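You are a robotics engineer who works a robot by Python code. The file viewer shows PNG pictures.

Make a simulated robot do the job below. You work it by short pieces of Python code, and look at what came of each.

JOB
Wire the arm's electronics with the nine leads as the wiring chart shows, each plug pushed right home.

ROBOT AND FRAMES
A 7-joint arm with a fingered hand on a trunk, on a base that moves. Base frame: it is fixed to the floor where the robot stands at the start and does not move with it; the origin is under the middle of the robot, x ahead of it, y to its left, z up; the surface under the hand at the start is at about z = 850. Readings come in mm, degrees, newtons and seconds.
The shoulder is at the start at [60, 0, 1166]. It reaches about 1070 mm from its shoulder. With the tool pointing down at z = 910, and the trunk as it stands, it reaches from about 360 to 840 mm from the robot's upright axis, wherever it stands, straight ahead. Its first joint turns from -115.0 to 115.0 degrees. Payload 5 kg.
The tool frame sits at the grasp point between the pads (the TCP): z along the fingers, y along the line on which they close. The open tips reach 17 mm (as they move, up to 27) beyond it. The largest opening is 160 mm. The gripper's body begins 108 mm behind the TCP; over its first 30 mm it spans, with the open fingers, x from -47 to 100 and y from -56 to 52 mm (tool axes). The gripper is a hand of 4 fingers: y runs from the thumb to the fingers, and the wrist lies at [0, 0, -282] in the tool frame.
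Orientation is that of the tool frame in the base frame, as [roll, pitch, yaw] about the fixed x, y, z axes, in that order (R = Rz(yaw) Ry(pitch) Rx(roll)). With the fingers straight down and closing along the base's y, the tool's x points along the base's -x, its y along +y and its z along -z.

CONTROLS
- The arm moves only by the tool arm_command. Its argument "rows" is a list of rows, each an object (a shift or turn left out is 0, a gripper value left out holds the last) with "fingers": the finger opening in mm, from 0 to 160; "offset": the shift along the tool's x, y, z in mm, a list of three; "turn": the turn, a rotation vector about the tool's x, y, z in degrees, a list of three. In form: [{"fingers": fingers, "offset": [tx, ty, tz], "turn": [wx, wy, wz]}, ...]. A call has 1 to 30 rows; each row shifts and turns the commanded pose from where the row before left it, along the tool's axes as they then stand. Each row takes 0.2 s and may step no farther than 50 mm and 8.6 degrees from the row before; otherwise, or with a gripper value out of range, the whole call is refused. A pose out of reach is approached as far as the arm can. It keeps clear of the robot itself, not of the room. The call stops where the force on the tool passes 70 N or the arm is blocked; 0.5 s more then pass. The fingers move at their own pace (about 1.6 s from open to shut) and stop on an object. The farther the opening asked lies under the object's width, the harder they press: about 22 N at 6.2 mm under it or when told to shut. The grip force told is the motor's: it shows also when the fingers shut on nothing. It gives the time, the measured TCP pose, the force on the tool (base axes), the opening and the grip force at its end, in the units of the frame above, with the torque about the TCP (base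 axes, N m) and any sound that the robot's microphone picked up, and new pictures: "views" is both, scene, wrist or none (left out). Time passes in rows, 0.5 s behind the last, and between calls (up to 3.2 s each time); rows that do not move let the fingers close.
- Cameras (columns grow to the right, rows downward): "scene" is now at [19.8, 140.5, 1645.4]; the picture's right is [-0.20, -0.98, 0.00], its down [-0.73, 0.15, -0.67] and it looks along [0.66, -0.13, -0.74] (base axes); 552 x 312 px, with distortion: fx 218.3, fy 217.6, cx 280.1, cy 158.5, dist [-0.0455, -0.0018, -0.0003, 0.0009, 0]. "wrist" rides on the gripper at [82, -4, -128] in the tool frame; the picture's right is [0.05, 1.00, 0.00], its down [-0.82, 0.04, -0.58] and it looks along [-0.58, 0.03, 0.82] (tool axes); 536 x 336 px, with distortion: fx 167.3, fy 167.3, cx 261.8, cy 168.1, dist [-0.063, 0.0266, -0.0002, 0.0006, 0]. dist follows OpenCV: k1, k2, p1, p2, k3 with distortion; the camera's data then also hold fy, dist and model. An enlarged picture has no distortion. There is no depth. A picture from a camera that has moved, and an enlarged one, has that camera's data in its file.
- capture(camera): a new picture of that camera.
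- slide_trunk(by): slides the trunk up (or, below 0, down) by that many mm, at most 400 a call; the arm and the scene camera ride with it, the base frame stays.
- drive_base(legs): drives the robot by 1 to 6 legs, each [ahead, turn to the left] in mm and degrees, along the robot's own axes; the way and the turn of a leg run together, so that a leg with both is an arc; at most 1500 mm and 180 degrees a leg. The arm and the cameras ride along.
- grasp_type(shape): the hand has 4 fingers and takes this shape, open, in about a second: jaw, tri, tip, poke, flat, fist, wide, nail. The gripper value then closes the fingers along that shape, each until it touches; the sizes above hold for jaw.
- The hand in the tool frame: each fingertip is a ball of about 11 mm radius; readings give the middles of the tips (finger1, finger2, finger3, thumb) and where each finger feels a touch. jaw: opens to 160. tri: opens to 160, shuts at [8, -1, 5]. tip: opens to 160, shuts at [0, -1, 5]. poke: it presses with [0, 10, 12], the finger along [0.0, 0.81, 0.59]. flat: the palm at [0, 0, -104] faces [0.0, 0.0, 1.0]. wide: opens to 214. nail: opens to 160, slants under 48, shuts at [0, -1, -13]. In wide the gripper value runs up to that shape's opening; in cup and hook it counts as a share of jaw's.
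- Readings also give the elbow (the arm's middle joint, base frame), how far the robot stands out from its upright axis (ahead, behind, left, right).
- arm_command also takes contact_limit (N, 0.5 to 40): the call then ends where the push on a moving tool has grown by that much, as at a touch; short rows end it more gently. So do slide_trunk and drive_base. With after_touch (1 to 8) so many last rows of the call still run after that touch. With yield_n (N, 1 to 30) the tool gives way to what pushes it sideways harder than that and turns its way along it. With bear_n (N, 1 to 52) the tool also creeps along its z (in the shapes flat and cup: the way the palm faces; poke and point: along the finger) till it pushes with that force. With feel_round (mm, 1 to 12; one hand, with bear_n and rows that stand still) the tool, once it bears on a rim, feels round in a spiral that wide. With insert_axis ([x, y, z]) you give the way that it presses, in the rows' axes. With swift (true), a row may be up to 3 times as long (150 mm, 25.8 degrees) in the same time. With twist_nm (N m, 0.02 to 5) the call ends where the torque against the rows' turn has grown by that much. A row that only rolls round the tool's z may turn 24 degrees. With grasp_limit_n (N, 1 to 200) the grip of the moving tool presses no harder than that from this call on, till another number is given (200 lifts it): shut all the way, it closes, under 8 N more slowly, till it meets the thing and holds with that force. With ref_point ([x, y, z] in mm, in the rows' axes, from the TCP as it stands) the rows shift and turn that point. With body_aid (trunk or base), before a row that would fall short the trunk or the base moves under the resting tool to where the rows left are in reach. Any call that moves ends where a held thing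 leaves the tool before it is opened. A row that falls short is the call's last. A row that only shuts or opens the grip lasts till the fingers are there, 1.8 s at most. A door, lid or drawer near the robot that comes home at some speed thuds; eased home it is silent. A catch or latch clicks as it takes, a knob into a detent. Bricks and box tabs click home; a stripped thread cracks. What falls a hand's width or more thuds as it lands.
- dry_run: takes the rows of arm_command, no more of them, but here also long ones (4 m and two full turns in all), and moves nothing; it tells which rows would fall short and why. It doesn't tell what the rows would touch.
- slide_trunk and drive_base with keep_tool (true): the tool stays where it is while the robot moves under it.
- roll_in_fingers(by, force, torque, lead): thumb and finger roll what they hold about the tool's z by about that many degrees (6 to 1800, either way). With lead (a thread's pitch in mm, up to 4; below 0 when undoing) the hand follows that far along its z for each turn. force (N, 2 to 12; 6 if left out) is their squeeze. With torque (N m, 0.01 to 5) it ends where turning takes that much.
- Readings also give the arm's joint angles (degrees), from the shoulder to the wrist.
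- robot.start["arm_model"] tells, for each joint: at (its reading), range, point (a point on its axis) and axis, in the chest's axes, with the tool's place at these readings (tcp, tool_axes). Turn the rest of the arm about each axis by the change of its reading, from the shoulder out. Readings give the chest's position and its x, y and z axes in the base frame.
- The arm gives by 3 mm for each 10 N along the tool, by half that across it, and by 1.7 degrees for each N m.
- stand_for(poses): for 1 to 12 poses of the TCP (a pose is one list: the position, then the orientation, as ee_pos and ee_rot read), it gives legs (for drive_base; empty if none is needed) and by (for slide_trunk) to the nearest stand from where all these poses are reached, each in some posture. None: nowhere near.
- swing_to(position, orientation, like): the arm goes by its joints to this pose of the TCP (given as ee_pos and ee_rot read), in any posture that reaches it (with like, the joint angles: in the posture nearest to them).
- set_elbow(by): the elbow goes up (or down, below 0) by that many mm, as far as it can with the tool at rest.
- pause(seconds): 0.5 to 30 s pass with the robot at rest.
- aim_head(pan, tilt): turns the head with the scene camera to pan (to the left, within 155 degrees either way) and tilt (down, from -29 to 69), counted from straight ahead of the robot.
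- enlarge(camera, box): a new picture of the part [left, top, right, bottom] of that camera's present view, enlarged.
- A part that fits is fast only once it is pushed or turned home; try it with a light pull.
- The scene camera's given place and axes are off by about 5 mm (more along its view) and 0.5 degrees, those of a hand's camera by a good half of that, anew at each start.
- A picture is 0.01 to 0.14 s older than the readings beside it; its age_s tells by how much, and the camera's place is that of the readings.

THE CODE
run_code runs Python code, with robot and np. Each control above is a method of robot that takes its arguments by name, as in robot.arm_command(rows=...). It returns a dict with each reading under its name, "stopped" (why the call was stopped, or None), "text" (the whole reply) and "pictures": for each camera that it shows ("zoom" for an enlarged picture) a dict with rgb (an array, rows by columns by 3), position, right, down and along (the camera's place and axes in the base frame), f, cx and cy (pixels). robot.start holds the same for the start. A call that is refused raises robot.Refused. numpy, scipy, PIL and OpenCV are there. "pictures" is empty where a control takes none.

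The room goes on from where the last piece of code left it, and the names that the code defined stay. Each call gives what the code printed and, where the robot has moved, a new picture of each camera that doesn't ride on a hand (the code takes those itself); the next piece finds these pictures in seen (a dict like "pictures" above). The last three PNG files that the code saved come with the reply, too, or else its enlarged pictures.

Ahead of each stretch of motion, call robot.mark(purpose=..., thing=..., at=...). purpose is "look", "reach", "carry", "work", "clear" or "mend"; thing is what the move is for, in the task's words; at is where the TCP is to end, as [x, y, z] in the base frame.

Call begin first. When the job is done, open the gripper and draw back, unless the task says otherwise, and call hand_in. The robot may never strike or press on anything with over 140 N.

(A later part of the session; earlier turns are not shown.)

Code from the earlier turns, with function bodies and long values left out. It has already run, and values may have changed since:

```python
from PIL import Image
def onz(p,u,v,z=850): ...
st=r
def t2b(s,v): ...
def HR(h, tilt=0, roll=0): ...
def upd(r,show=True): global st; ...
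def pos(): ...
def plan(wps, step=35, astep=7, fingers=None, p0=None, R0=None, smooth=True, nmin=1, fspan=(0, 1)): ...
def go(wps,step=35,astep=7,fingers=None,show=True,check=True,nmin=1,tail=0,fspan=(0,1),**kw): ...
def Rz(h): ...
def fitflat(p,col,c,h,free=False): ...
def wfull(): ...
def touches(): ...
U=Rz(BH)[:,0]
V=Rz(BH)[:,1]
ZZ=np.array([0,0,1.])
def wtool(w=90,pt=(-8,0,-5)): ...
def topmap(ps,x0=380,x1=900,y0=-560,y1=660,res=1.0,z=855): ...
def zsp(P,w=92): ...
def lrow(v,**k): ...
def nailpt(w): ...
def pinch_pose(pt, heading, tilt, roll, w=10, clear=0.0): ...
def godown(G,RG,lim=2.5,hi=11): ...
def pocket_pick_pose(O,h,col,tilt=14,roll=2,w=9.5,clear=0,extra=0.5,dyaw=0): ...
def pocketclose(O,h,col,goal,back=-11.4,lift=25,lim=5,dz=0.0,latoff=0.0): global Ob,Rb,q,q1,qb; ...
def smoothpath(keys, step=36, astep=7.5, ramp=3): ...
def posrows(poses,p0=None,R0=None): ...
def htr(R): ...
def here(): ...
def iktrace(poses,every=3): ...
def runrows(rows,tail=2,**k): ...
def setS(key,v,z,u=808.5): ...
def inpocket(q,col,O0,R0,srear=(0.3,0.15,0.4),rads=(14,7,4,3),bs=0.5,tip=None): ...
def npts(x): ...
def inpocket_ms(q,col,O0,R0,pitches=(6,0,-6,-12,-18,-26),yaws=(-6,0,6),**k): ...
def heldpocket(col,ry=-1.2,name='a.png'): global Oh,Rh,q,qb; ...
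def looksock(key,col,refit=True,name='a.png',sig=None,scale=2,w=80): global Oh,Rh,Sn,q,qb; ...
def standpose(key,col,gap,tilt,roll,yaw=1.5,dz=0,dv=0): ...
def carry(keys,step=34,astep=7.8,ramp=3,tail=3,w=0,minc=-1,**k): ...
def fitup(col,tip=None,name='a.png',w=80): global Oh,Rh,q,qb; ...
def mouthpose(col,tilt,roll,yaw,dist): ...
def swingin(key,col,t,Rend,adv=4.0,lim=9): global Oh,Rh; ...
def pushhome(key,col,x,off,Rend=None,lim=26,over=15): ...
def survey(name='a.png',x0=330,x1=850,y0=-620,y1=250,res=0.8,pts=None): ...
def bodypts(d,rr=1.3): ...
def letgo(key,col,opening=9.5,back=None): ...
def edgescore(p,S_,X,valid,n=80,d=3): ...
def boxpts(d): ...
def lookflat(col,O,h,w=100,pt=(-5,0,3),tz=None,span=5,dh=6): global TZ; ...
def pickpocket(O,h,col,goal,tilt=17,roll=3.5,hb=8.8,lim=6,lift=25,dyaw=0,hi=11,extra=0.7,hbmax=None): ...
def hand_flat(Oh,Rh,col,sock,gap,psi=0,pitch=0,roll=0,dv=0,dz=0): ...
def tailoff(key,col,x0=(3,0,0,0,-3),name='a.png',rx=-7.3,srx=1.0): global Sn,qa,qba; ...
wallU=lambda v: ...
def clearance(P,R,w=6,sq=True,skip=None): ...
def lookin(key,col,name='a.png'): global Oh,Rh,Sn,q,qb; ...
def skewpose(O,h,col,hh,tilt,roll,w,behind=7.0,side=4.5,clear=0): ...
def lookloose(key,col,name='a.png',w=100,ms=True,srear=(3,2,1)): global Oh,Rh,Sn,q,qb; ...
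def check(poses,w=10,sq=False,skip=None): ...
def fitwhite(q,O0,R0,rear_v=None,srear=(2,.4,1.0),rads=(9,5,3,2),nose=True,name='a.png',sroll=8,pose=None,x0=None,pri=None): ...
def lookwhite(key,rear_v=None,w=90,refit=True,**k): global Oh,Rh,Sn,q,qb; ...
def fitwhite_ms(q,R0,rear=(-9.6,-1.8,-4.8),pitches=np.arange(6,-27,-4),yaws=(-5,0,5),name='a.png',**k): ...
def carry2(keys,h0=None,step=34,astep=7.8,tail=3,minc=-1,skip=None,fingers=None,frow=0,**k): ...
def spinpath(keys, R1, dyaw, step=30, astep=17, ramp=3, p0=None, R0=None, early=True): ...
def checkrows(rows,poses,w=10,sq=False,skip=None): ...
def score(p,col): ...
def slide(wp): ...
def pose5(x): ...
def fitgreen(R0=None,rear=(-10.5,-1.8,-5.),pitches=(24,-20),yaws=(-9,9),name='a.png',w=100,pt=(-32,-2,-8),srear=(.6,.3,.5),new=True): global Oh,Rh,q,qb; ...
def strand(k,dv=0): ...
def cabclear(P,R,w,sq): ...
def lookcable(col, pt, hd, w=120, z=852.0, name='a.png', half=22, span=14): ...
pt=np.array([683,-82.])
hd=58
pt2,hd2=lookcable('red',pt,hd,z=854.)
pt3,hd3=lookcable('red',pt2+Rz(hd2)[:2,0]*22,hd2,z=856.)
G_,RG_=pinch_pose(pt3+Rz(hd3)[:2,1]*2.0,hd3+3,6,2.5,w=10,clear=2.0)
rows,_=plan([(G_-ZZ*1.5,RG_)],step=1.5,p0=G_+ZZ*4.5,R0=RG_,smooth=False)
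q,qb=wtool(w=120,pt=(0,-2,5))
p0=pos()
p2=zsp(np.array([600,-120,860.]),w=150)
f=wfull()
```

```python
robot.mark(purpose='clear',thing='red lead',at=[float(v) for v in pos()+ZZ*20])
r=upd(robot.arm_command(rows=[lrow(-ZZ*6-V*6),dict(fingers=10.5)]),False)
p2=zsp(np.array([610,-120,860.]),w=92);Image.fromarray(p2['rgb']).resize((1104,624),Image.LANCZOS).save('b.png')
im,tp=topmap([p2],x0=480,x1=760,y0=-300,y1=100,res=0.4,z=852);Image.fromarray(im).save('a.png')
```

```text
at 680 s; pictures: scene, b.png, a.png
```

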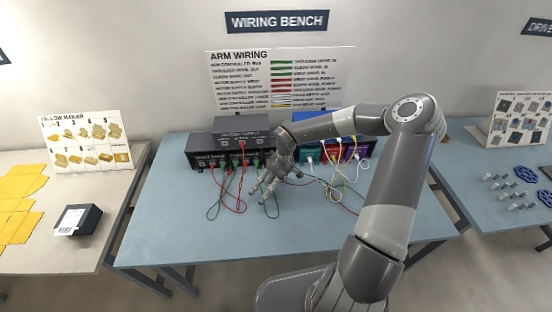

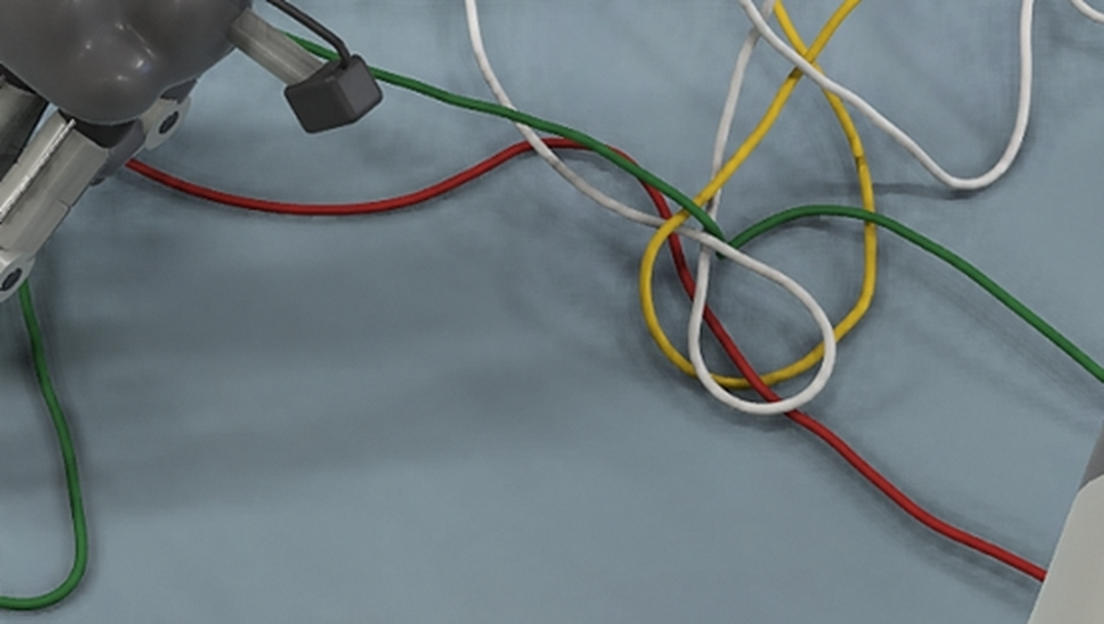

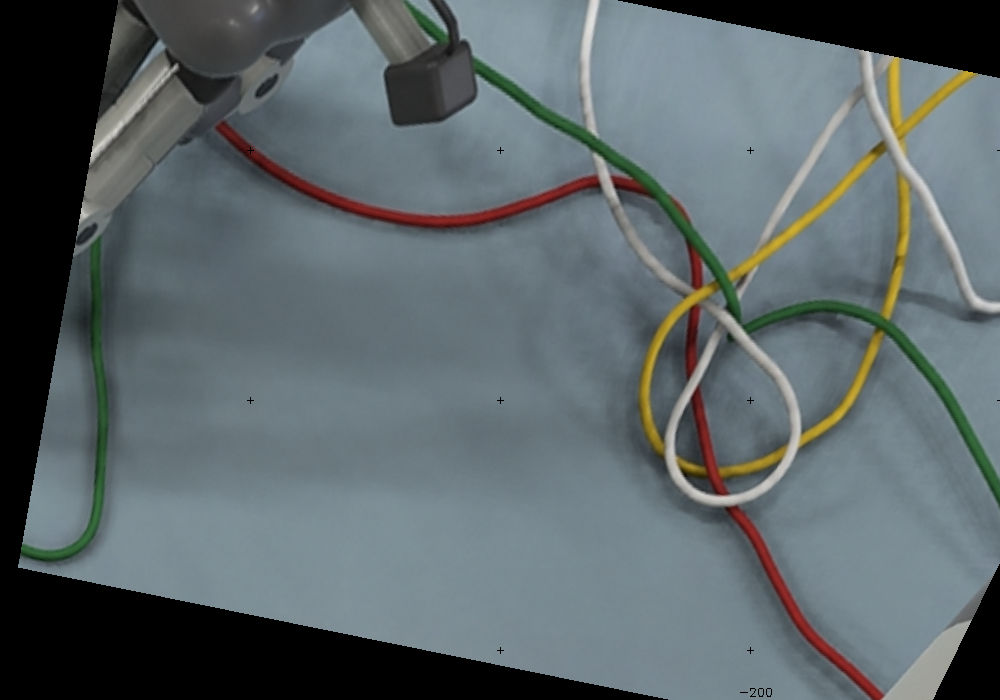

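```python
pt=np.array([670,-88.]);hd=82
G_,RG_=pinch_pose(pt,hd,4,4.5,w=10.5,clear=18)
robot.mark(purpose='reach',thing='red lead, farther along',at=[float(v) for v in G_-ZZ*18])
p0=pos()
r=carry2([(p0+[-4,-4,20],37,6,6),((668,-30,900),60,5,5),(G_+[0,6,14],80,4,4.5),(G_,hd,4,4.5)],step=30,astep=7.5,tail=2)
f=wfull();Image.fromarray(f['rgb']).resize((1072,672),Image.LANCZOS).save('b.png')
pt2,hd2=lookcable('red',pt,hd,z=853.);print(pt2,hd2)
```

```text
0 [687.  37. 878.] [ 47.  56.  60. 111. -70.  56. -99.] 0.0
5 [669. -43. 894.] [  56.   56.   63.  110.  -71.   65. -140.] 0.0
9 [669. -87. 868.] [  57.   59.   60.  107.  -75.   67. -160.] 0.0
10 every row is in reach {}
| t=682.7 ee_pos=[667.8, -86.7, 866.3] ee_rot=[175.6, 4.0, -98.6] contact_force=[-0.6, 0.2, 0.1] moment=[-0.01, -0.01, 0.01] gripper_width=8.8 finger_force=0.0 fingertips=[[29.9, 125.3, -14.9], [0.2, 15.5, -11.6], [-30.5, 123.5, -13.4], [-0.3, -17.9, -13.3]] joint angles=[56.8, 58.8, 60.1, 107.2, -74.6, 66.6, -160.2]
    {'mean force': [-0.01, 0.59, 0.09], "joints allow a turn about the tool's z of": [360.0, -10.0]}
cable lat -0.5 dh 11.4 n 37 range -30.0 42.0
[670.48 -88.07] 93.42275283052926
at 683 s; pictures: scene, b.png, a.png
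```

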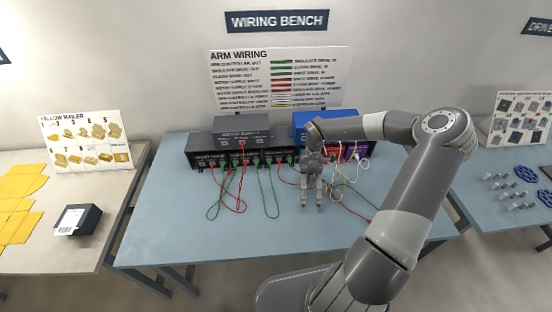

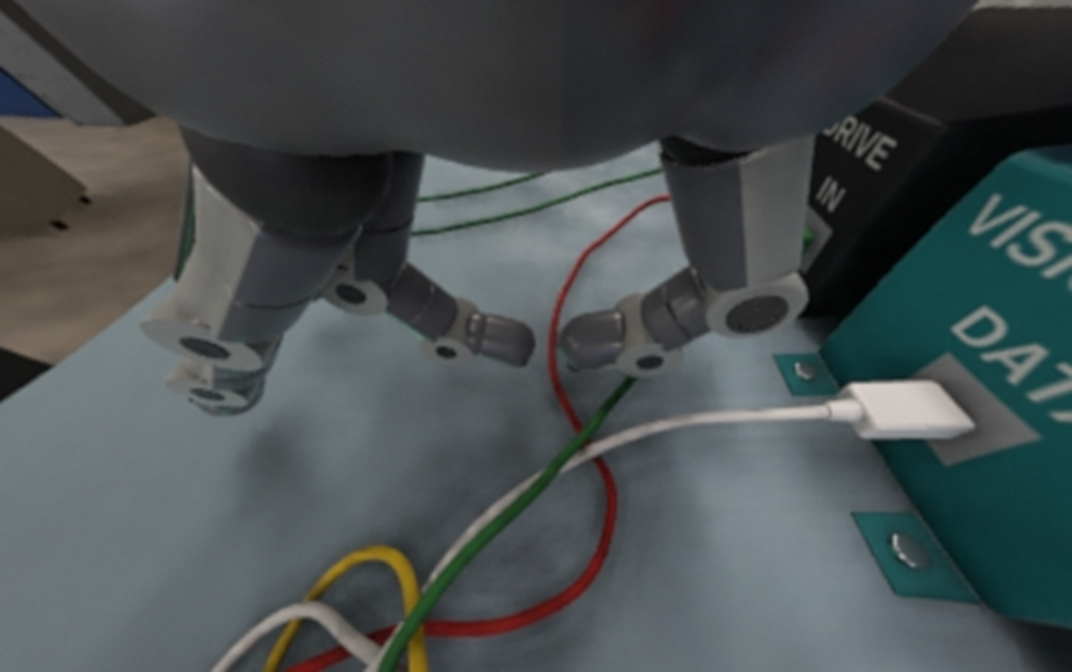

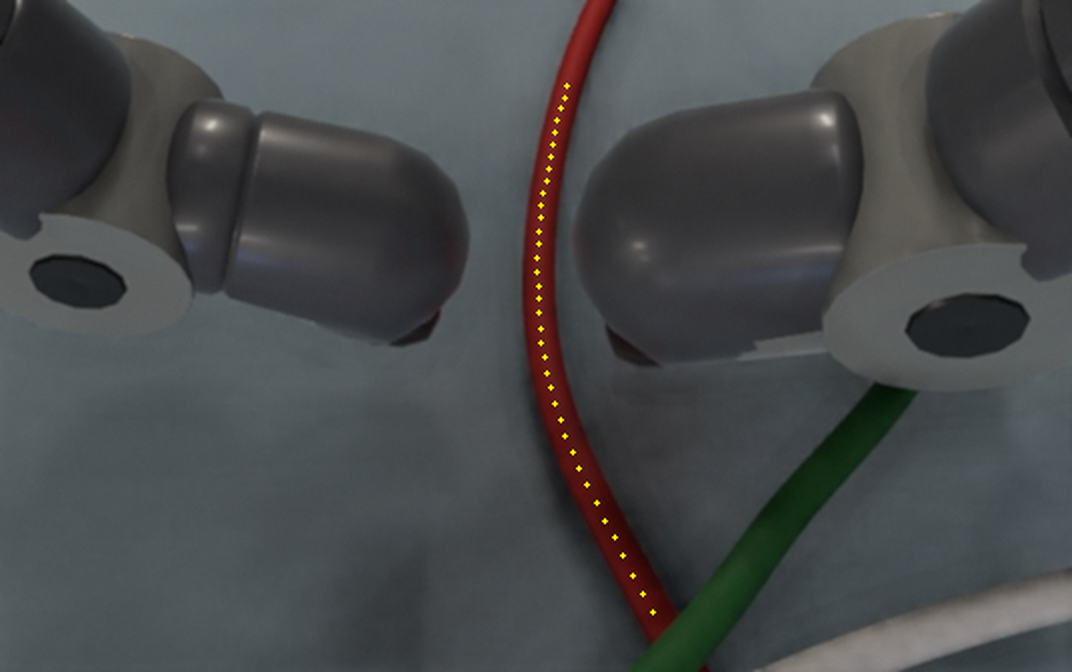

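```python
G_,RG_=pinch_pose(pt2+np.array([-0.8,4.]),85,4,4.5,w=9.5,clear=0)
godown(G_,RG_,hi=9)
r=upd(robot.arm_command(rows=[lrow(ZZ*0.8),dict(fingers=0)],grasp_limit_n=2.5))
robot.mark(purpose='work',thing='red lead: draw its free end back out of the yellow loop',at=[665.,95.,872.])
p0=pos()
r=carry2([(p0+[-4,5,16],82,4,6),((650,10,872),55,4,7),((665,92,872),32,4,7)],step=20,astep=6,tail=2)
p2=zsp(np.array([600,-120,860.]),w=150);Image.fromarray(p2['rgb']).resize((1104,624),Image.LANCZOS).save('b.png')
f=wfull();Image.fromarray(f['rgb']).resize((1072,672),Image.LANCZOS).save('a.png')
```

```text
| t=685.5 ee_pos=[668.8, -81.9, 850.3] ee_rot=[175.7, 4.0, -95.8] contact_force=[0.7, -0.8, 2.2] moment=[-0.02, -0.05, 0.0] gripper_width=10.3 finger_force=0.0 fingertips=[[29.9, 125.3, -14.9], [0.2, 15.5, -11.6], [-30.5, 123.5, -13.4], [-0.3, -17.9, -13.3]] joint angles=[55.3, 60.2, 58.7, 106.7, -75.7, 65.5, -161.4]
    {'stopped': "stopped in row 5: the force on the tool changed by as much as was asked; the commanded pose now lies on the row's line, as far along as the tool got", 'touch': [None, None, None, [0.8, -19.0, -1.2]], "joints allow a turn about the tool's z of": [360.0, -10.0], 'stopped in row 5': "the force on the tool changed by as much as was asked; the commanded pose now lies on the row's line, as far along as the tool got"}
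[None, None, None, array([687.7, -84.6, 850. ])]
| t=686.5 ee_pos=[669.5, -82.1, 850.4] ee_rot=[175.7, 4.0, -95.6] contact_force=[0.9, 0.7, 2.9] moment=[-0.02, -0.04, 0.03] gripper_width=0.2 finger_force=2.7 fingertips=[[29.9, 125.3, -14.9], [-0.2, 6.8, -10.3], [-30.5, 123.5, -13.4], [0.1, -11.0, -11.4]] joint angles=[55.3, 60.1, 58.8, 106.8, -75.7, 65.5, -161.4]
    {'touch': [None, None, None, [1.0, -12.0, -0.8]], "joints allow a turn about the tool's z of": [360.0, -10.0]}
0 [668. -81. 855.] [  55.   60.   59.  107.  -75.   66. -161.] 0.0
5 [655.  -9. 871.] [  52.   57.   61.  111.  -71.   63. -131.] 0.0
10 [662.  78. 872.] [ 42.  55.  60. 113. -70.  56. -93.] 0.0
12 [665.  92. 872.] [ 40.  55.  60. 113. -70.  55. -88.] 0.0
13 every row is in reach {'thumb:tab': 5.3}
| t=689.7 ee_pos=[663.4, 92.4, 872.5] ee_rot=[172.6, 4.0, -148.0] contact_force=[0.4, -0.8, -0.7] moment=[0.02, 0.05, 0.0] gripper_width=0.2 finger_force=2.4 fingertips=[[30.8, 112.8, -6.3], [-0.2, 6.8, -10.3], [-30.4, 114.7, -6.9], [0.8, -12.2, -12.4]] joint angles=[40.3, 54.5, 59.3, 112.9, -68.8, 54.2, -88.6]
    {'mean force': [0.03, -0.34, -0.28], "joints allow a turn about the tool's z of": [360.0, -80.0]}
at 690 s; pictures: scene, b.png, a.png
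```

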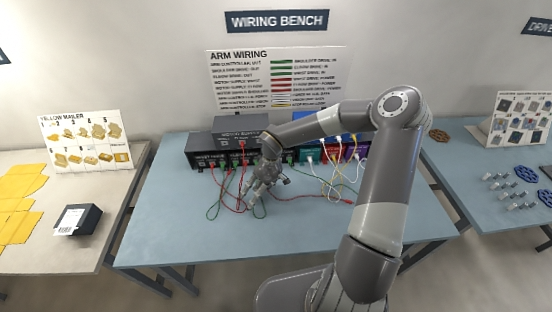

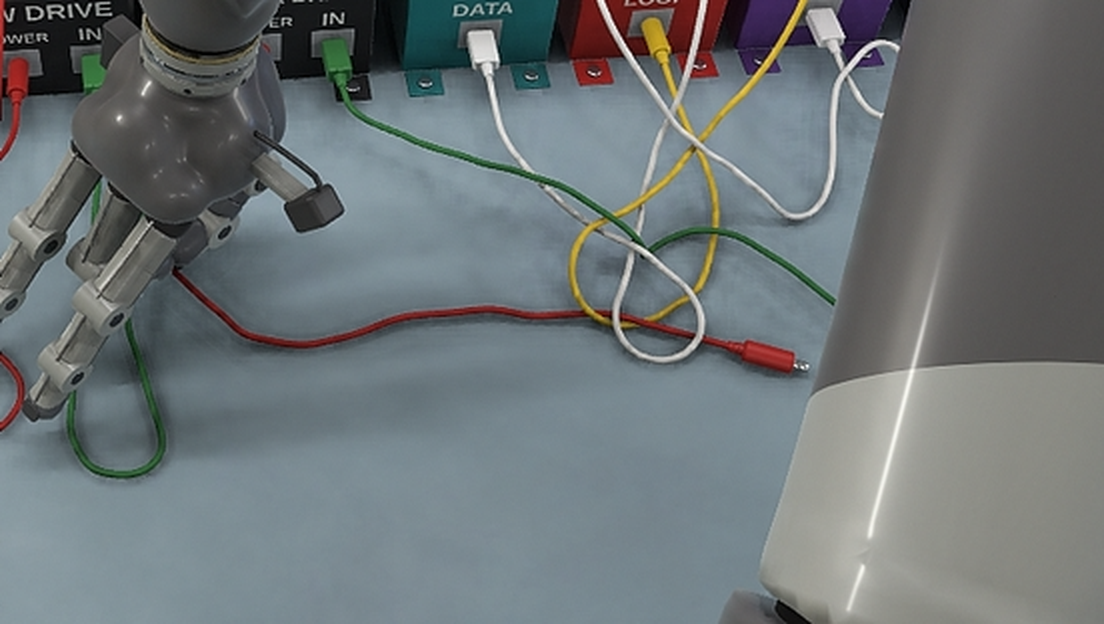

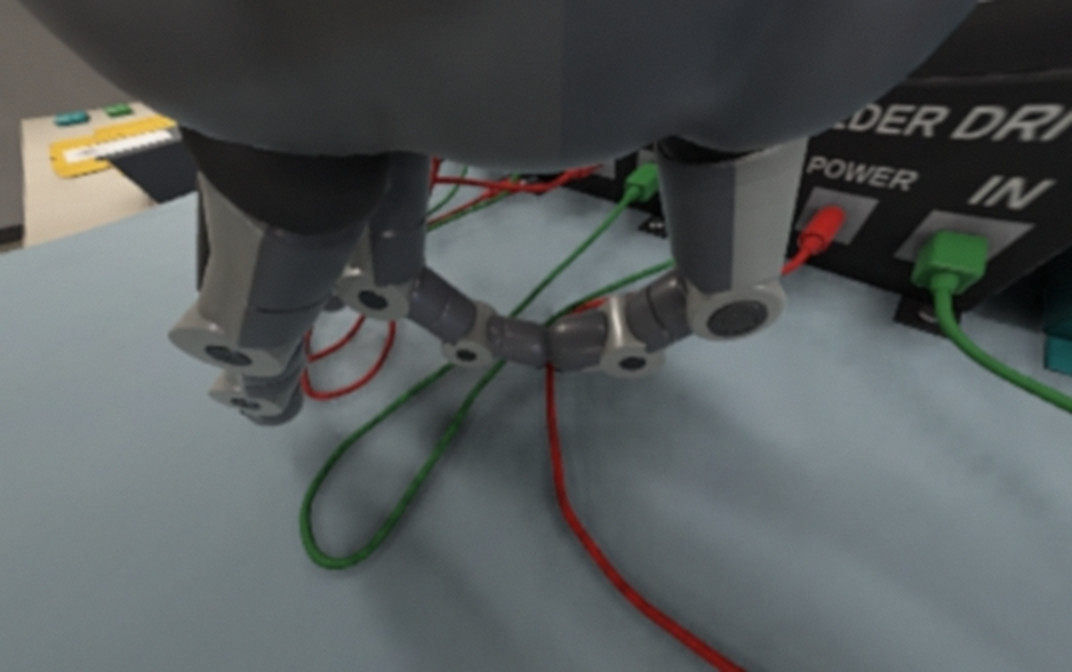

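```python
robot.mark(purpose='clear',thing='red lead',at=[float(v) for v in pos()+ZZ*20-V*20])
r=upd(robot.arm_command(rows=[lrow(-ZZ*3-V*14-U*6),lrow(-ZZ*4-V*14-U*6),dict(fingers=10.5)]),False)
p2=zsp(np.array([600,-100,860.]),w=110);Image.fromarray(p2['rgb']).resize((1104,624),Image.LANCZOS).save('b.png')
im,tp=topmap([p2],x0=480,x1=760,y0=-300,y1=100,res=0.4,z=852);Image.fromarray(im).save('a.png')
```

```text
at 691 s; pictures: scene, b.png, a.png
```

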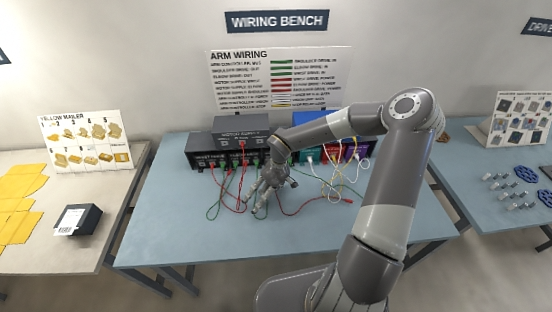

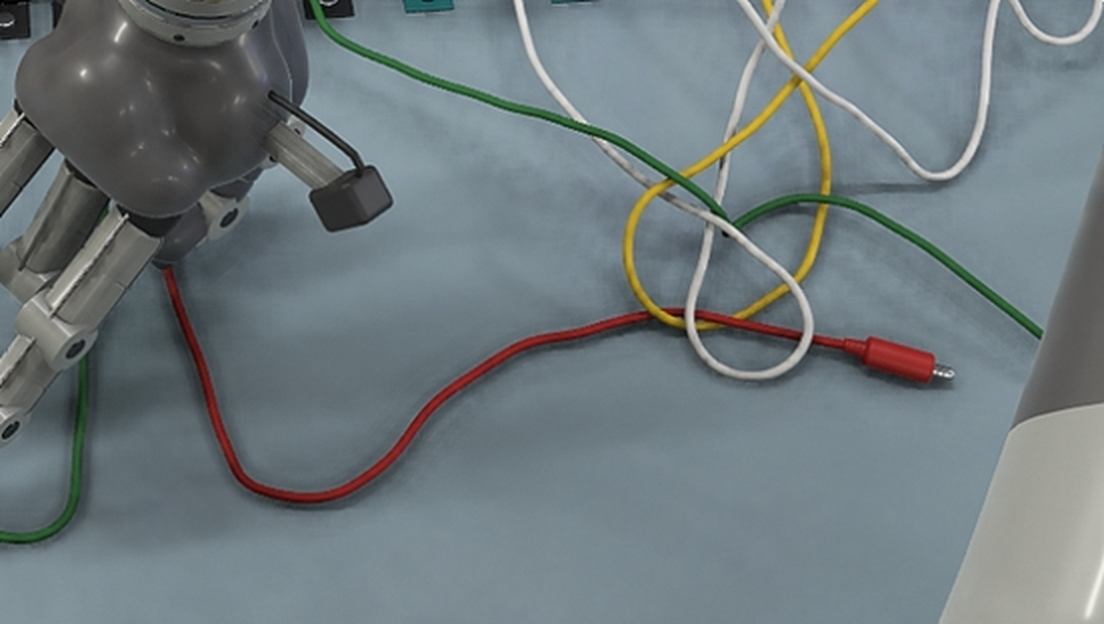

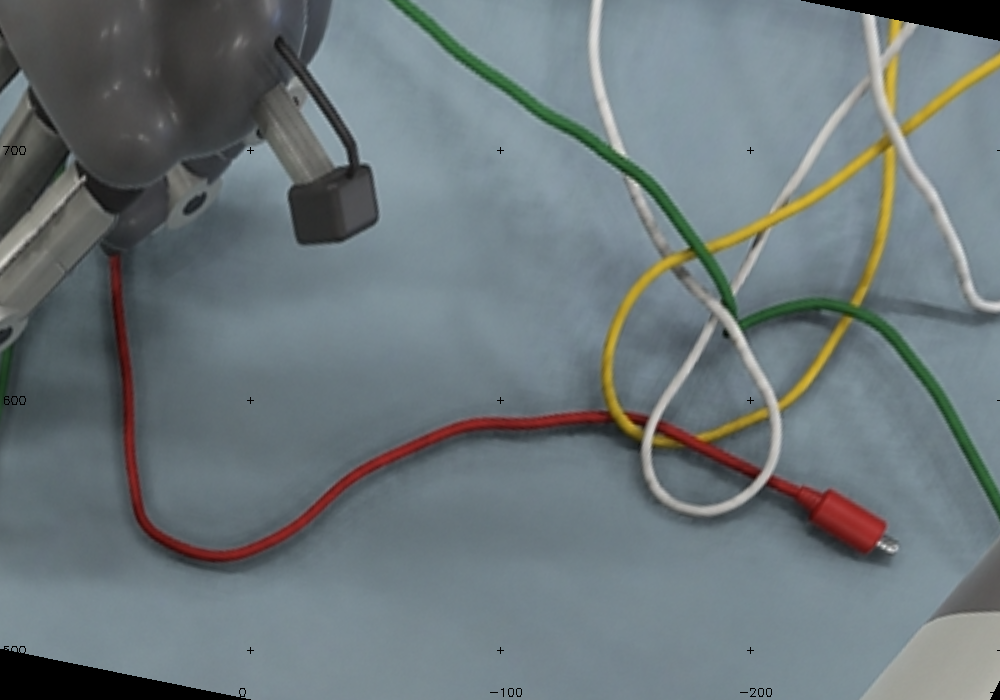

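```python
pt=np.array([587,-100.]);hd=-86
G_,RG_=pinch_pose(pt,hd,4,6.5,w=10.5,clear=20)
robot.mark(purpose='reach',thing='red lead near its free plug',at=[float(v) for v in G_-ZZ*20])
p0=pos()
r=carry2([(p0+[-6,-3,30],28,4,7),((600,15,915),-20,4,7),((585,-70,905),-70,4,7),(G_+[0,3,10],-85,4,6.5),(G_,hd,4,6.5)],step=30,astep=8.2,tail=2)
f=wfull();Image.fromarray(f['rgb']).resize((1072,672),Image.LANCZOS).save('b.png')
pt2,hd2=lookcable('red',pt,hd,z=853.);print(pt2,hd2)
```

```text
0 [646.  65. 873.] [ 45.  53.  60. 117. -69.  53. -88.] 0.0
5 [616.  33. 908.] [ 52.  42.  62. 126. -64.  45. -55.] 0.0
10 [593. -23. 910.] [ 55.  32.  55. 132. -59.  35. -17.] 0.0
15 [588. -91. 886.] [ 48.  29.  40. 132. -59.  30.  19.] 0.0
17 [ 589. -101.  870.] [ 45.  31.  36. 131. -61.  28.  25.] 0.0
18 every row is in reach {}
| t=695.1 ee_pos=[590.3, -101.3, 871.6] ee_rot=[173.4, 4.2, 94.1] contact_force=[-0.3, -0.7, -0.3] moment=[0.03, -0.02, -0.03] gripper_width=9.3 finger_force=0.2 fingertips=[[29.3, 124.9, -14.9], [-0.5, 16.7, -11.9], [-30.0, 124.6, -14.8], [-0.3, -18.6, -13.4]] joint angles=[44.8, 31.4, 36.0, 131.0, -61.8, 28.3, 25.1]
    {'mean force': [0.2, 0.27, -0.32], "joints allow a turn about the tool's z of": [270.0, -200.0]}
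cable lat -1.0 dh 2.6 n 24 range -30.0 42.0
[ 585.97 -100.07] -83.35292536562534
at 695 s; pictures: scene, b.png, a.png
```

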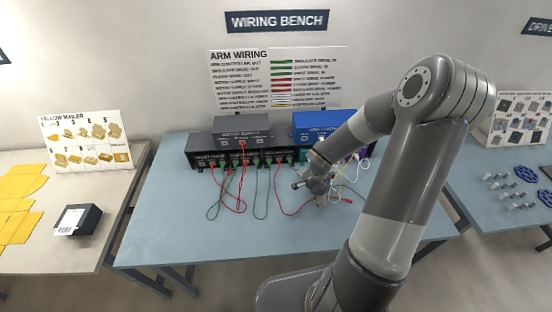

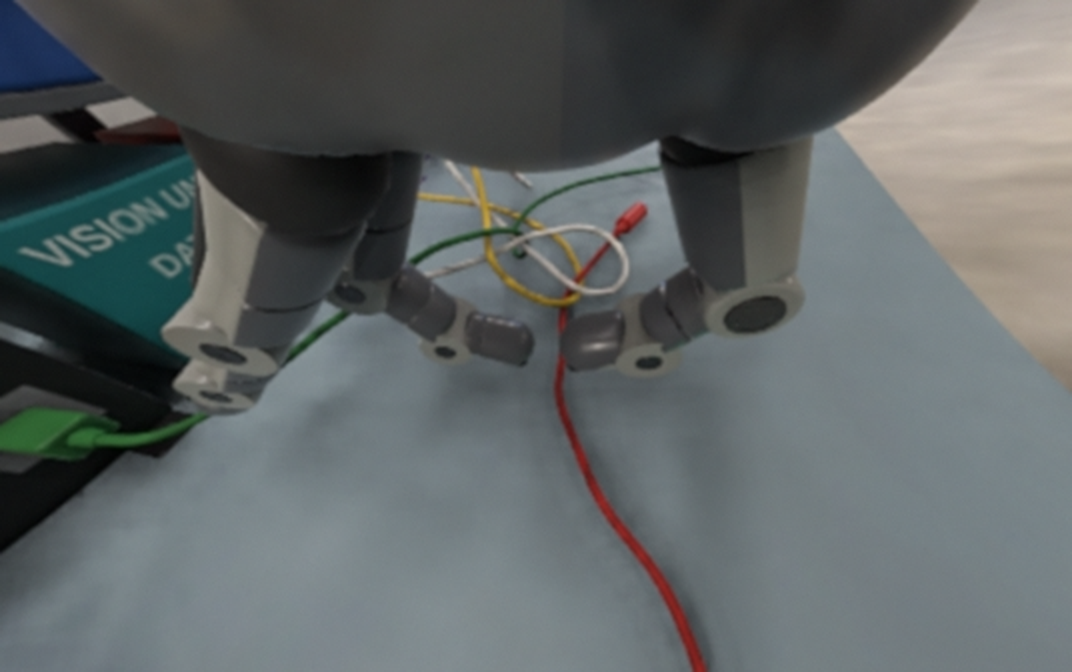

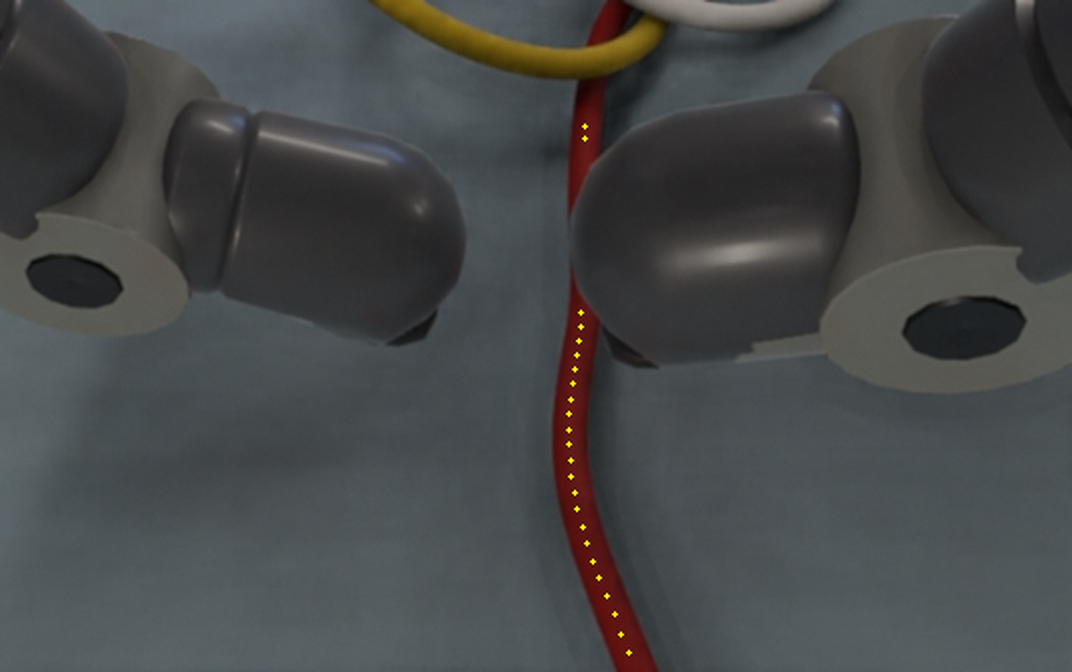

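```python
G_,RG_=pinch_pose(pt2+np.array([0.3,-2.]),-86,4,6.0,w=10,clear=0)
godown(G_,RG_,hi=9)
r=upd(robot.arm_command(rows=[lrow(ZZ*0.5),dict(fingers=0)],grasp_limit_n=2.5))
robot.mark(purpose='work',thing='red lead: draw its plug back through the yellow loop',at=[605.,85.,872.])
p0=pos()
r=carry2([(p0+[1,6,12],-87,4,7),((606,-42,868),-96,4,8)],step=16,astep=6,tail=0)
r=go([(np.array([612,18,868.]),HR(-98,4,8))],step=5,contact_limit=3)
p2=zsp(np.array([600,-120,860.]),w=130);Image.fromarray(p2['rgb']).resize((1104,624),Image.LANCZOS).save('b.png')
f=wfull();Image.fromarray(f['rgb']).resize((1072,672),Image.LANCZOS).save('a.png')
```

```text
| t=697.9 ee_pos=[588.7, -102.2, 850.5] ee_rot=[174.0, 4.1, 93.5] contact_force=[-0.5, -0.8, 1.6] moment=[-0.03, 0.02, 0.03] gripper_width=10.0 finger_force=0.0 fingertips=[[29.3, 124.9, -14.9], [-0.5, 16.7, -11.9], [-30.0, 124.6, -14.8], [-0.3, -18.6, -13.4]] joint angles=[41.6, 33.8, 32.0, 130.7, -64.9, 26.2, 29.4]
    {'stopped': "stopped in row 5: the force on the tool changed by as much as was asked; the commanded pose now lies on the row's line, as far along as the tool got", 'touch': [None, None, None, [1.8, -19.0, -1.9]], "joints allow a turn about the tool's z of": [270.0, -210.0], 'stopped in row 5': "the force on the tool changed by as much as was asked; the commanded pose now lies on the row's line, as far along as the tool got"}
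[None, None, None, array([ 569.5, -101.6,  850.3])]
| t=699.2 ee_pos=[589.3, -102.3, 852.2] ee_rot=[174.0, 4.1, 93.5] contact_force=[-0.7, 0.5, 2.3] moment=[-0.02, 0.01, 0.01] gripper_width=0.2 finger_force=2.1 fingertips=[[30.0, 123.8, -13.9], [-0.4, 8.8, -10.8], [-30.5, 124.5, -14.5], [0.0, -12.1, -12.2]] joint angles=[41.6, 33.7, 32.1, 130.7, -64.8, 26.2, 29.3]
    {'touch': [None, None, None, [0.9, -13.1, -0.7]], "joints allow a turn about the tool's z of": [270.0, -210.0]}
0 [ 590. -101.  855.] [ 42.  33.  33. 131. -64.  27.  29.] 0.0
5 [603. -52. 867.] [ 33.  31.  32. 131. -63.  28.  44.] 0.0
7 [606. -42. 868.] [ 32.  31.  32. 130. -63.  28.  47.] 0.0
8 every row is in reach {'thumb:tab': 5.4}
| t=701.4 ee_pos=[604.3, -42.1, 868.2] ee_rot=[172.0, 3.7, 83.5] contact_force=[0.6, -0.3, -0.7] moment=[-0.03, 0.03, 0.03] gripper_width=0.2 finger_force=2.4 fingertips=[[30.1, 113.2, -5.8], [-0.4, 8.8, -10.8], [-30.1, 113.3, -5.8], [0.0, -12.1, -12.2]] joint angles=[31.2, 31.0, 31.2, 130.5, -62.2, 27.6, 45.8]
    {"joints allow a turn about the tool's z of": [250.0, -220.0]}
| t=705.3 ee_pos=[613.8, 18.2, 867.0] ee_rot=[172.1, 3.8, 81.1] contact_force=[-1.1, -0.7, -0.3] moment=[-0.01, 0.0, -0.04] gripper_width=0.2 finger_force=2.8 fingertips=[[30.1, 113.2, -5.8], [-0.4, 8.8, -10.8], [-30.1, 113.3, -5.8], [0.0, -12.1, -12.2]] joint angles=[22.4, 32.1, 31.4, 128.7, -63.1, 30.6, 55.6]
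    {"joints allow a turn about the tool's z of": [240.0, -230.0]}
at 705 s; pictures: scene, b.png, a.png
```

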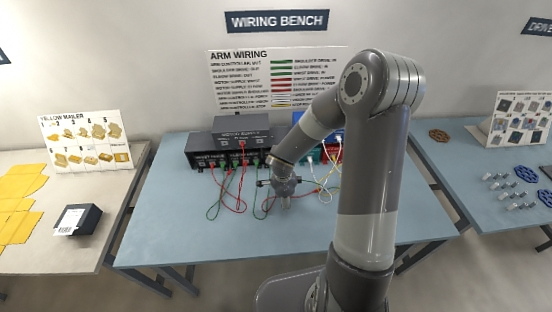

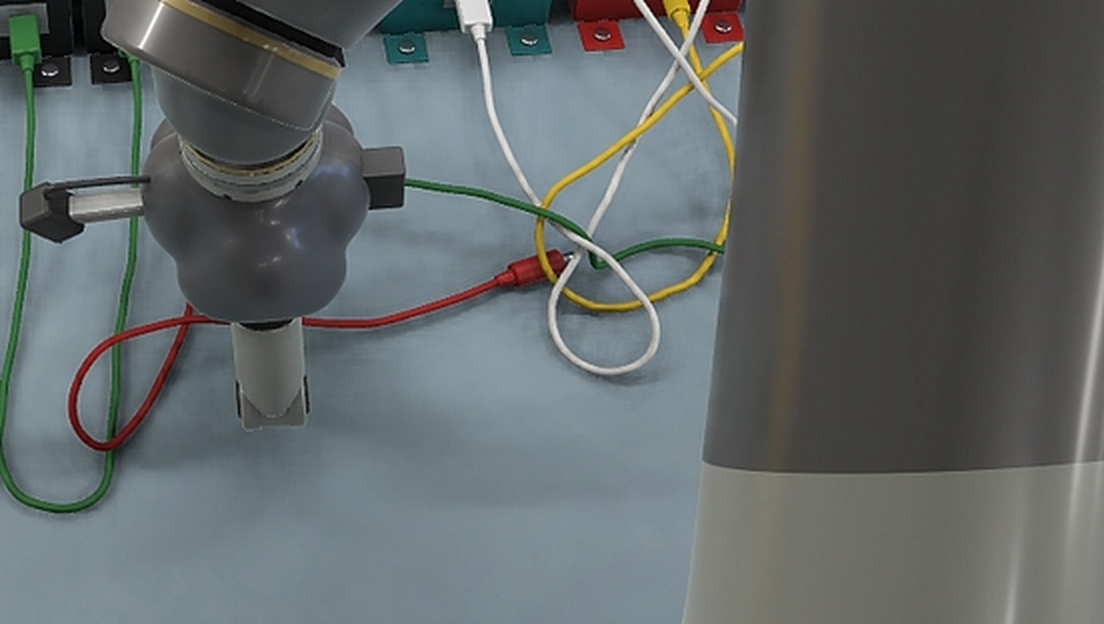

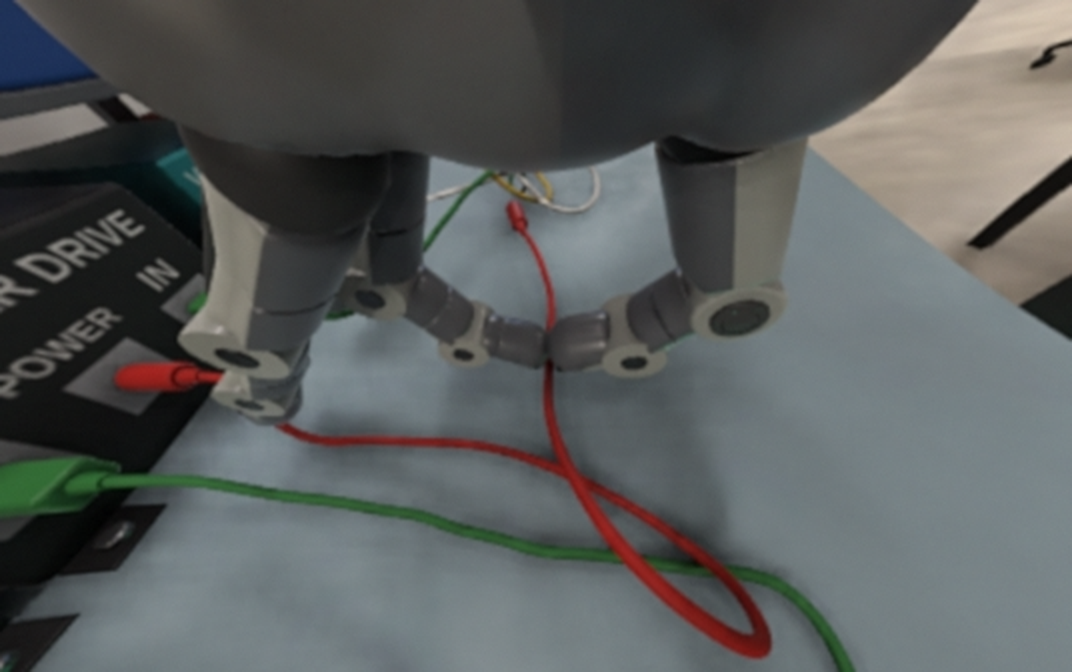

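```python
r=carry2([((598,42,868),-85,4,8),((578,60,864),-72,4,8)],step=14,astep=6,tail=0)
robot.mark(purpose='clear',thing='red lead',at=[float(v) for v in pos()+ZZ*20])
r=upd(robot.arm_command(rows=[dict(fingers=10.5)]),False)
p2=zsp(np.array([600,-30,860.]),w=110);Image.fromarray(p2['rgb']).resize((1104,624),Image.LANCZOS).save('b.png')
f=wfull();Image.fromarray(f['rgb']).resize((1072,672),Image.LANCZOS).save('a.png')
```

```text
0 [612.  21. 867.] [ 22.  32.  32. 129. -63.  31.  55.] 0.0
5 [584.  55. 865.] [ 22.  30.  35. 134. -68.  26.  45.] 0.0
7 [578.  60. 864.] [ 22.  30.  35. 135. -69.  25.  44.] 0.0
8 every row is in reach {}
| t=707.1 ee_pos=[577.9, 59.4, 864.3] ee_rot=[172.2, 4.1, 107.4] contact_force=[-0.1, 0.2, 0.4] moment=[-0.06, 0.0, -0.01] gripper_width=0.2 finger_force=2.9 fingertips=[[30.1, 113.2, -5.8], [-0.4, 8.8, -10.8], [-30.1, 113.3, -5.8], [0.0, -12.1, -12.2]] joint angles=[22.2, 30.5, 35.3, 135.2, -70.2, 25.6, 44.1]
    {"joints allow a turn about the tool's z of": [260.0, -220.0]}
at 708 s; pictures: scene, b.png, a.png
```

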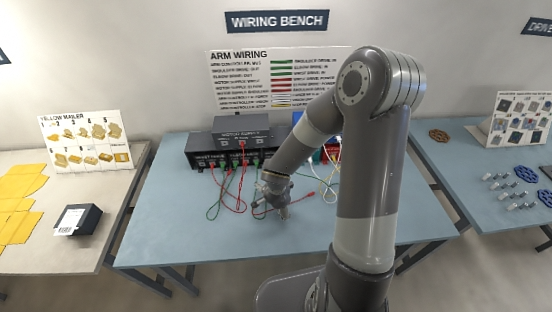

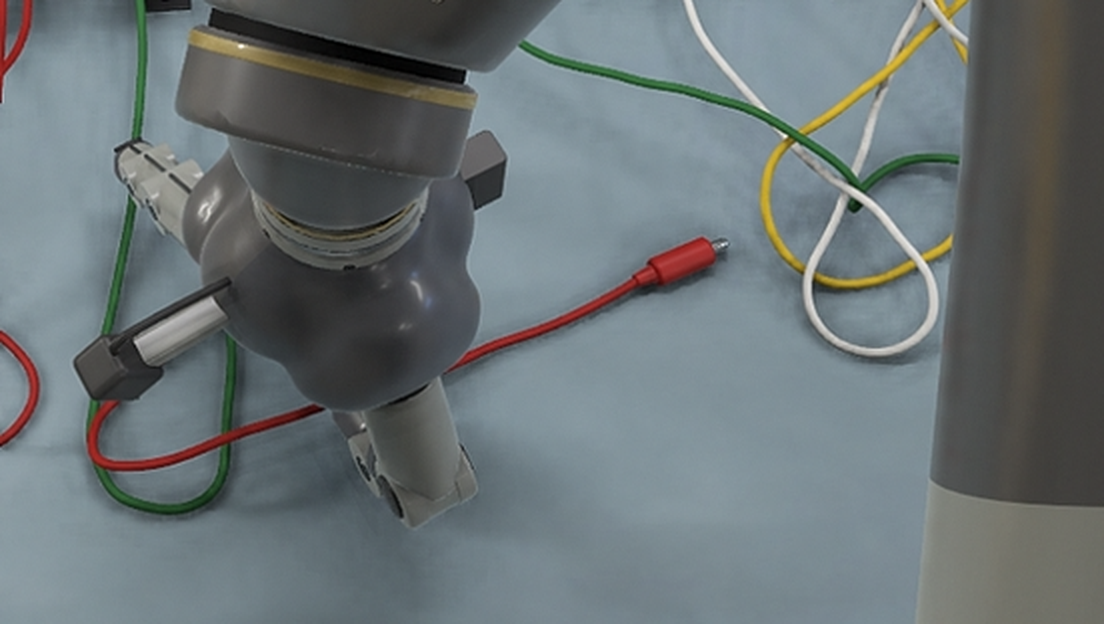

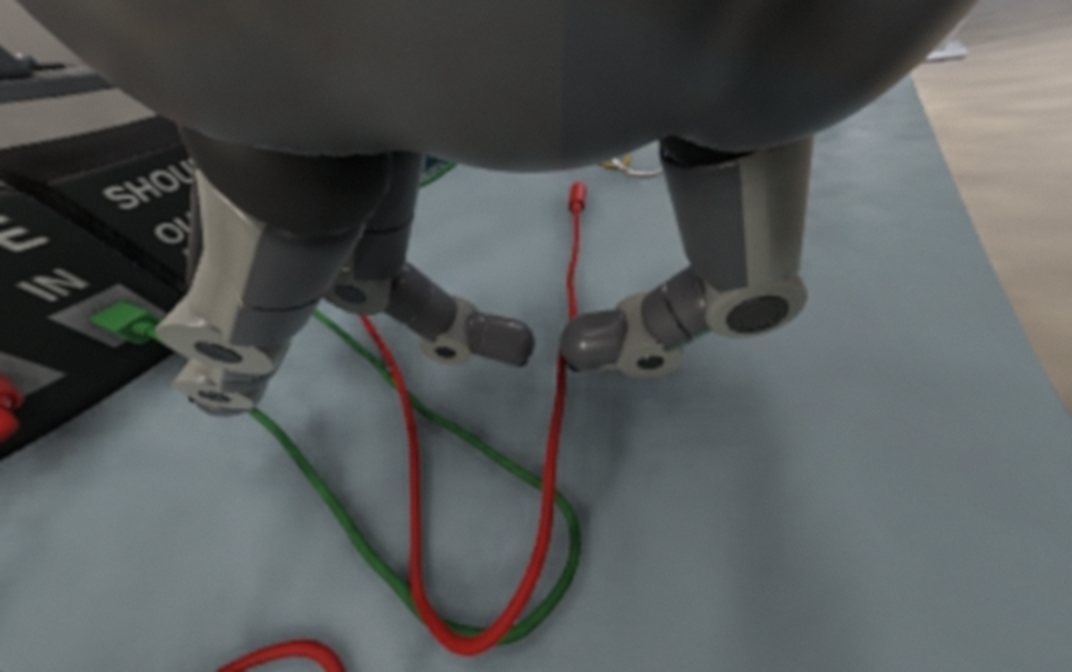

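```python
k2=p2['rgb'].shape[1]/1104;c=onz(p2,682*k2,260*k2,856)[:2];n_=onz(p2,722*k2,243*k2,856)[:2];h=np.degrees(np.arctan2(*(n_-c)[::-1]))
col='red';key='M_S';O,h,d_,e=fitflat(p2,col,c,h);print(O,h,e);O=O+[-3,-3,0]
G_,RG_=pocket_pick_pose(O,h,col,tilt=14,roll=2.3,clear=15)
robot.mark(purpose='reach',thing='red plug of the SHOULDER POWER lead',at=[float(v) for v in G_-ZZ*15])
p0=pos()
r=carry2([(p0+[3,-8,20],-72,5,7),(G_+[-4,14,14],h,12,3),(G_,h,14,2.3)],step=30,astep=7,tail=2)
O,h,im=lookflat(col,O,h);Image.fromarray(im).resize((1072,672)).save('a.png')
```

```text
[ 618.19 -104.97  855.7 ] -75.67140259356941 0.09052421876586436
0 [579.  57. 871.] [ 23.  29.  36. 135. -69.  27.  42.] 0.0
5 [603. -55. 877.] [ 29.  31.  32. 130. -69.  36.  29.] 0.0
7 [607. -73. 865.] [ 28.  32.  29. 129. -73.  37.  31.] 0.0
8 every row is in reach {}
| t=710.3 ee_pos=[606.1, -72.7, 864.3] ee_rot=[177.9, 13.7, 103.9] contact_force=[0.8, -0.3, -0.4] moment=[0.01, -0.01, -0.01] gripper_width=10.7 finger_force=0.0 fingertips=[[29.6, 124.4, -15.0], [0.9, 15.9, -11.3], [-30.1, 124.9, -14.9], [0.4, -17.5, -13.4]] joint angles=[27.6, 32.7, 29.0, 128.4, -72.0, 36.6, 30.3]
    {'mean force': [-0.11, -0.19, -0.04], "joints allow a turn about the tool's z of": [270.0, -200.0]}
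plug [ 613.8 -114.2  855.7] -73.7 e 0.18 bias -1.1 76 back,lat,nailh [-18.1   3.3  12.6]
at 710 s; pictures: scene, a.png
```

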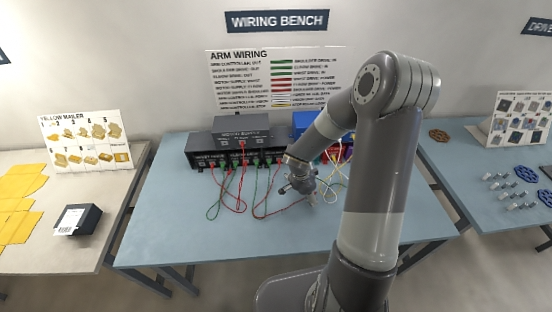

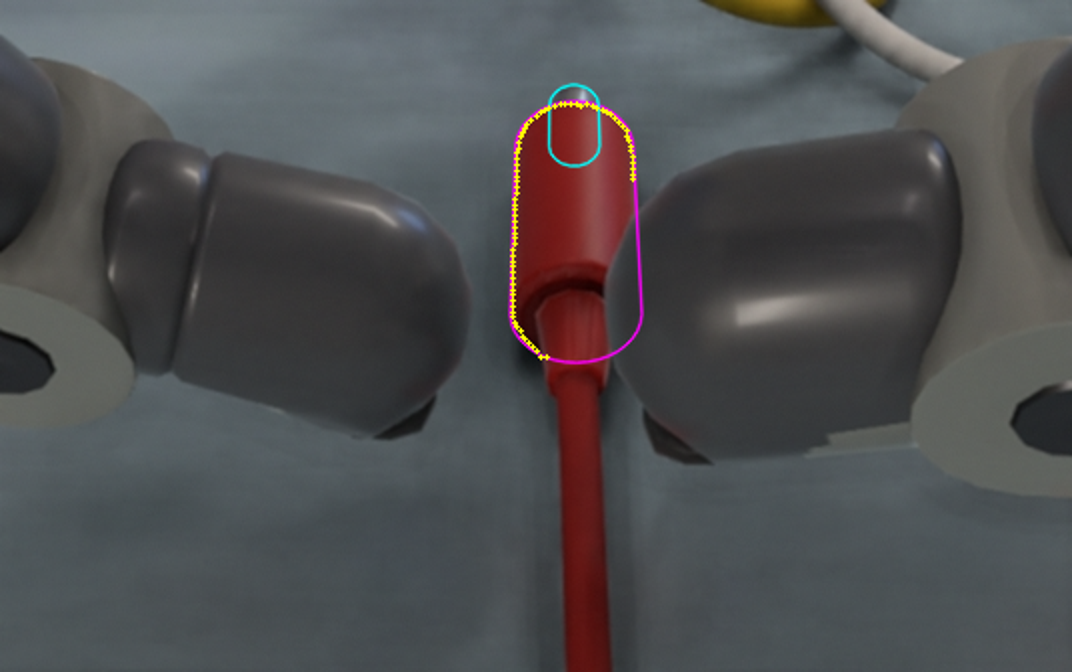

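```python
POCKET=True
pickpocket(O,h,col,key,tilt=14,roll=2.3,hb=7,hbmax=9,lim=5)
```

```text
| t=713.4 ee_pos=[605.7, -80.2, 849.6] ee_rot=[177.5, 13.8, 105.8] contact_force=[-1.0, -1.2, 2.8] moment=[0.0, 0.03, 0.0] gripper_width=10.8 finger_force=0.0 fingertips=[[29.6, 124.4, -15.0], [0.9, 15.9, -11.3], [-30.1, 124.9, -14.9], [0.4, -17.5, -13.4]] joint angles=[26.7, 34.0, 26.6, 129.1, -76.0, 33.6, 33.0]
    {'stopped': "stopped in row 5: the force on the tool changed by as much as was asked; the commanded pose now lies on the row's line, as far along as the tool got", 'touch': [None, None, None, [7.8, -11.1, -2.2]], "joints allow a turn about the tool's z of": [270.0, -200.0], 'stopped in row 5': "the force on the tool changed by as much as was asked; the commanded pose now lies on the row's line, as far along as the tool got"}
[None, None, None, array([592.8, -75.6, 849.4])]
plug [ 614.45 -115.31  856.17] -73.3 e 0.2 bias -0.8 93 back,lat,nailh [-11.9  -0.1  -0. ]
rel [-11.9  -0.1   7.4] hb now 6.7 touch z 850.5 nail z 849.9
| t=714.5 ee_pos=[604.7, -81.0, 850.7] ee_rot=[177.5, 13.8, 105.8] contact_force=[0.8, 0.5, 0.1] moment=[0.01, 0.05, -0.03] gripper_width=0.3 finger_force=2.7 fingertips=[[29.8, 122.0, -13.1], [-0.3, 9.1, -11.9], [-30.0, 123.8, -13.9], [-0.6, -11.6, -14.3]] joint angles=[26.8, 34.0, 26.5, 129.0, -76.0, 33.5, 32.8]
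    {'touch': [None, [-3.7, 1.9, -5.5], None, [-4.1, -3.2, -4.7]], "joints allow a turn about the tool's z of": [270.0, -200.0]}
| t=716.1 ee_pos=[605.7, -79.4, 874.3] ee_rot=[177.5, 13.8, 105.8] contact_force=[-0.8, 0.0, -0.6] moment=[0.0, -0.08, 0.01] gripper_width=0.3 finger_force=2.3 fingertips=[[29.7, 111.7, -3.4], [0.2, 9.6, -11.5], [-29.5, 109.8, -2.3], [-0.6, -11.6, -14.3]] joint angles=[29.2, 30.8, 29.3, 129.2, -70.9, 35.5, 26.7]
    {'touch': [None, [-3.9, 0.1, -6.1], None, [-3.6, -3.2, -4.1]], "joints allow a turn about the tool's z of": [270.0, -200.0]}
bench rear [-9.  -1.5 -4.9] held rear [-9.5 -1.5 -4.9] [ 0.4 -0.3  0.1 -0.  -0.8  2.3] 0.2 -1.0 53 level tilt 13.3
at 716 s; pictures: scene, b.png, a.png
```

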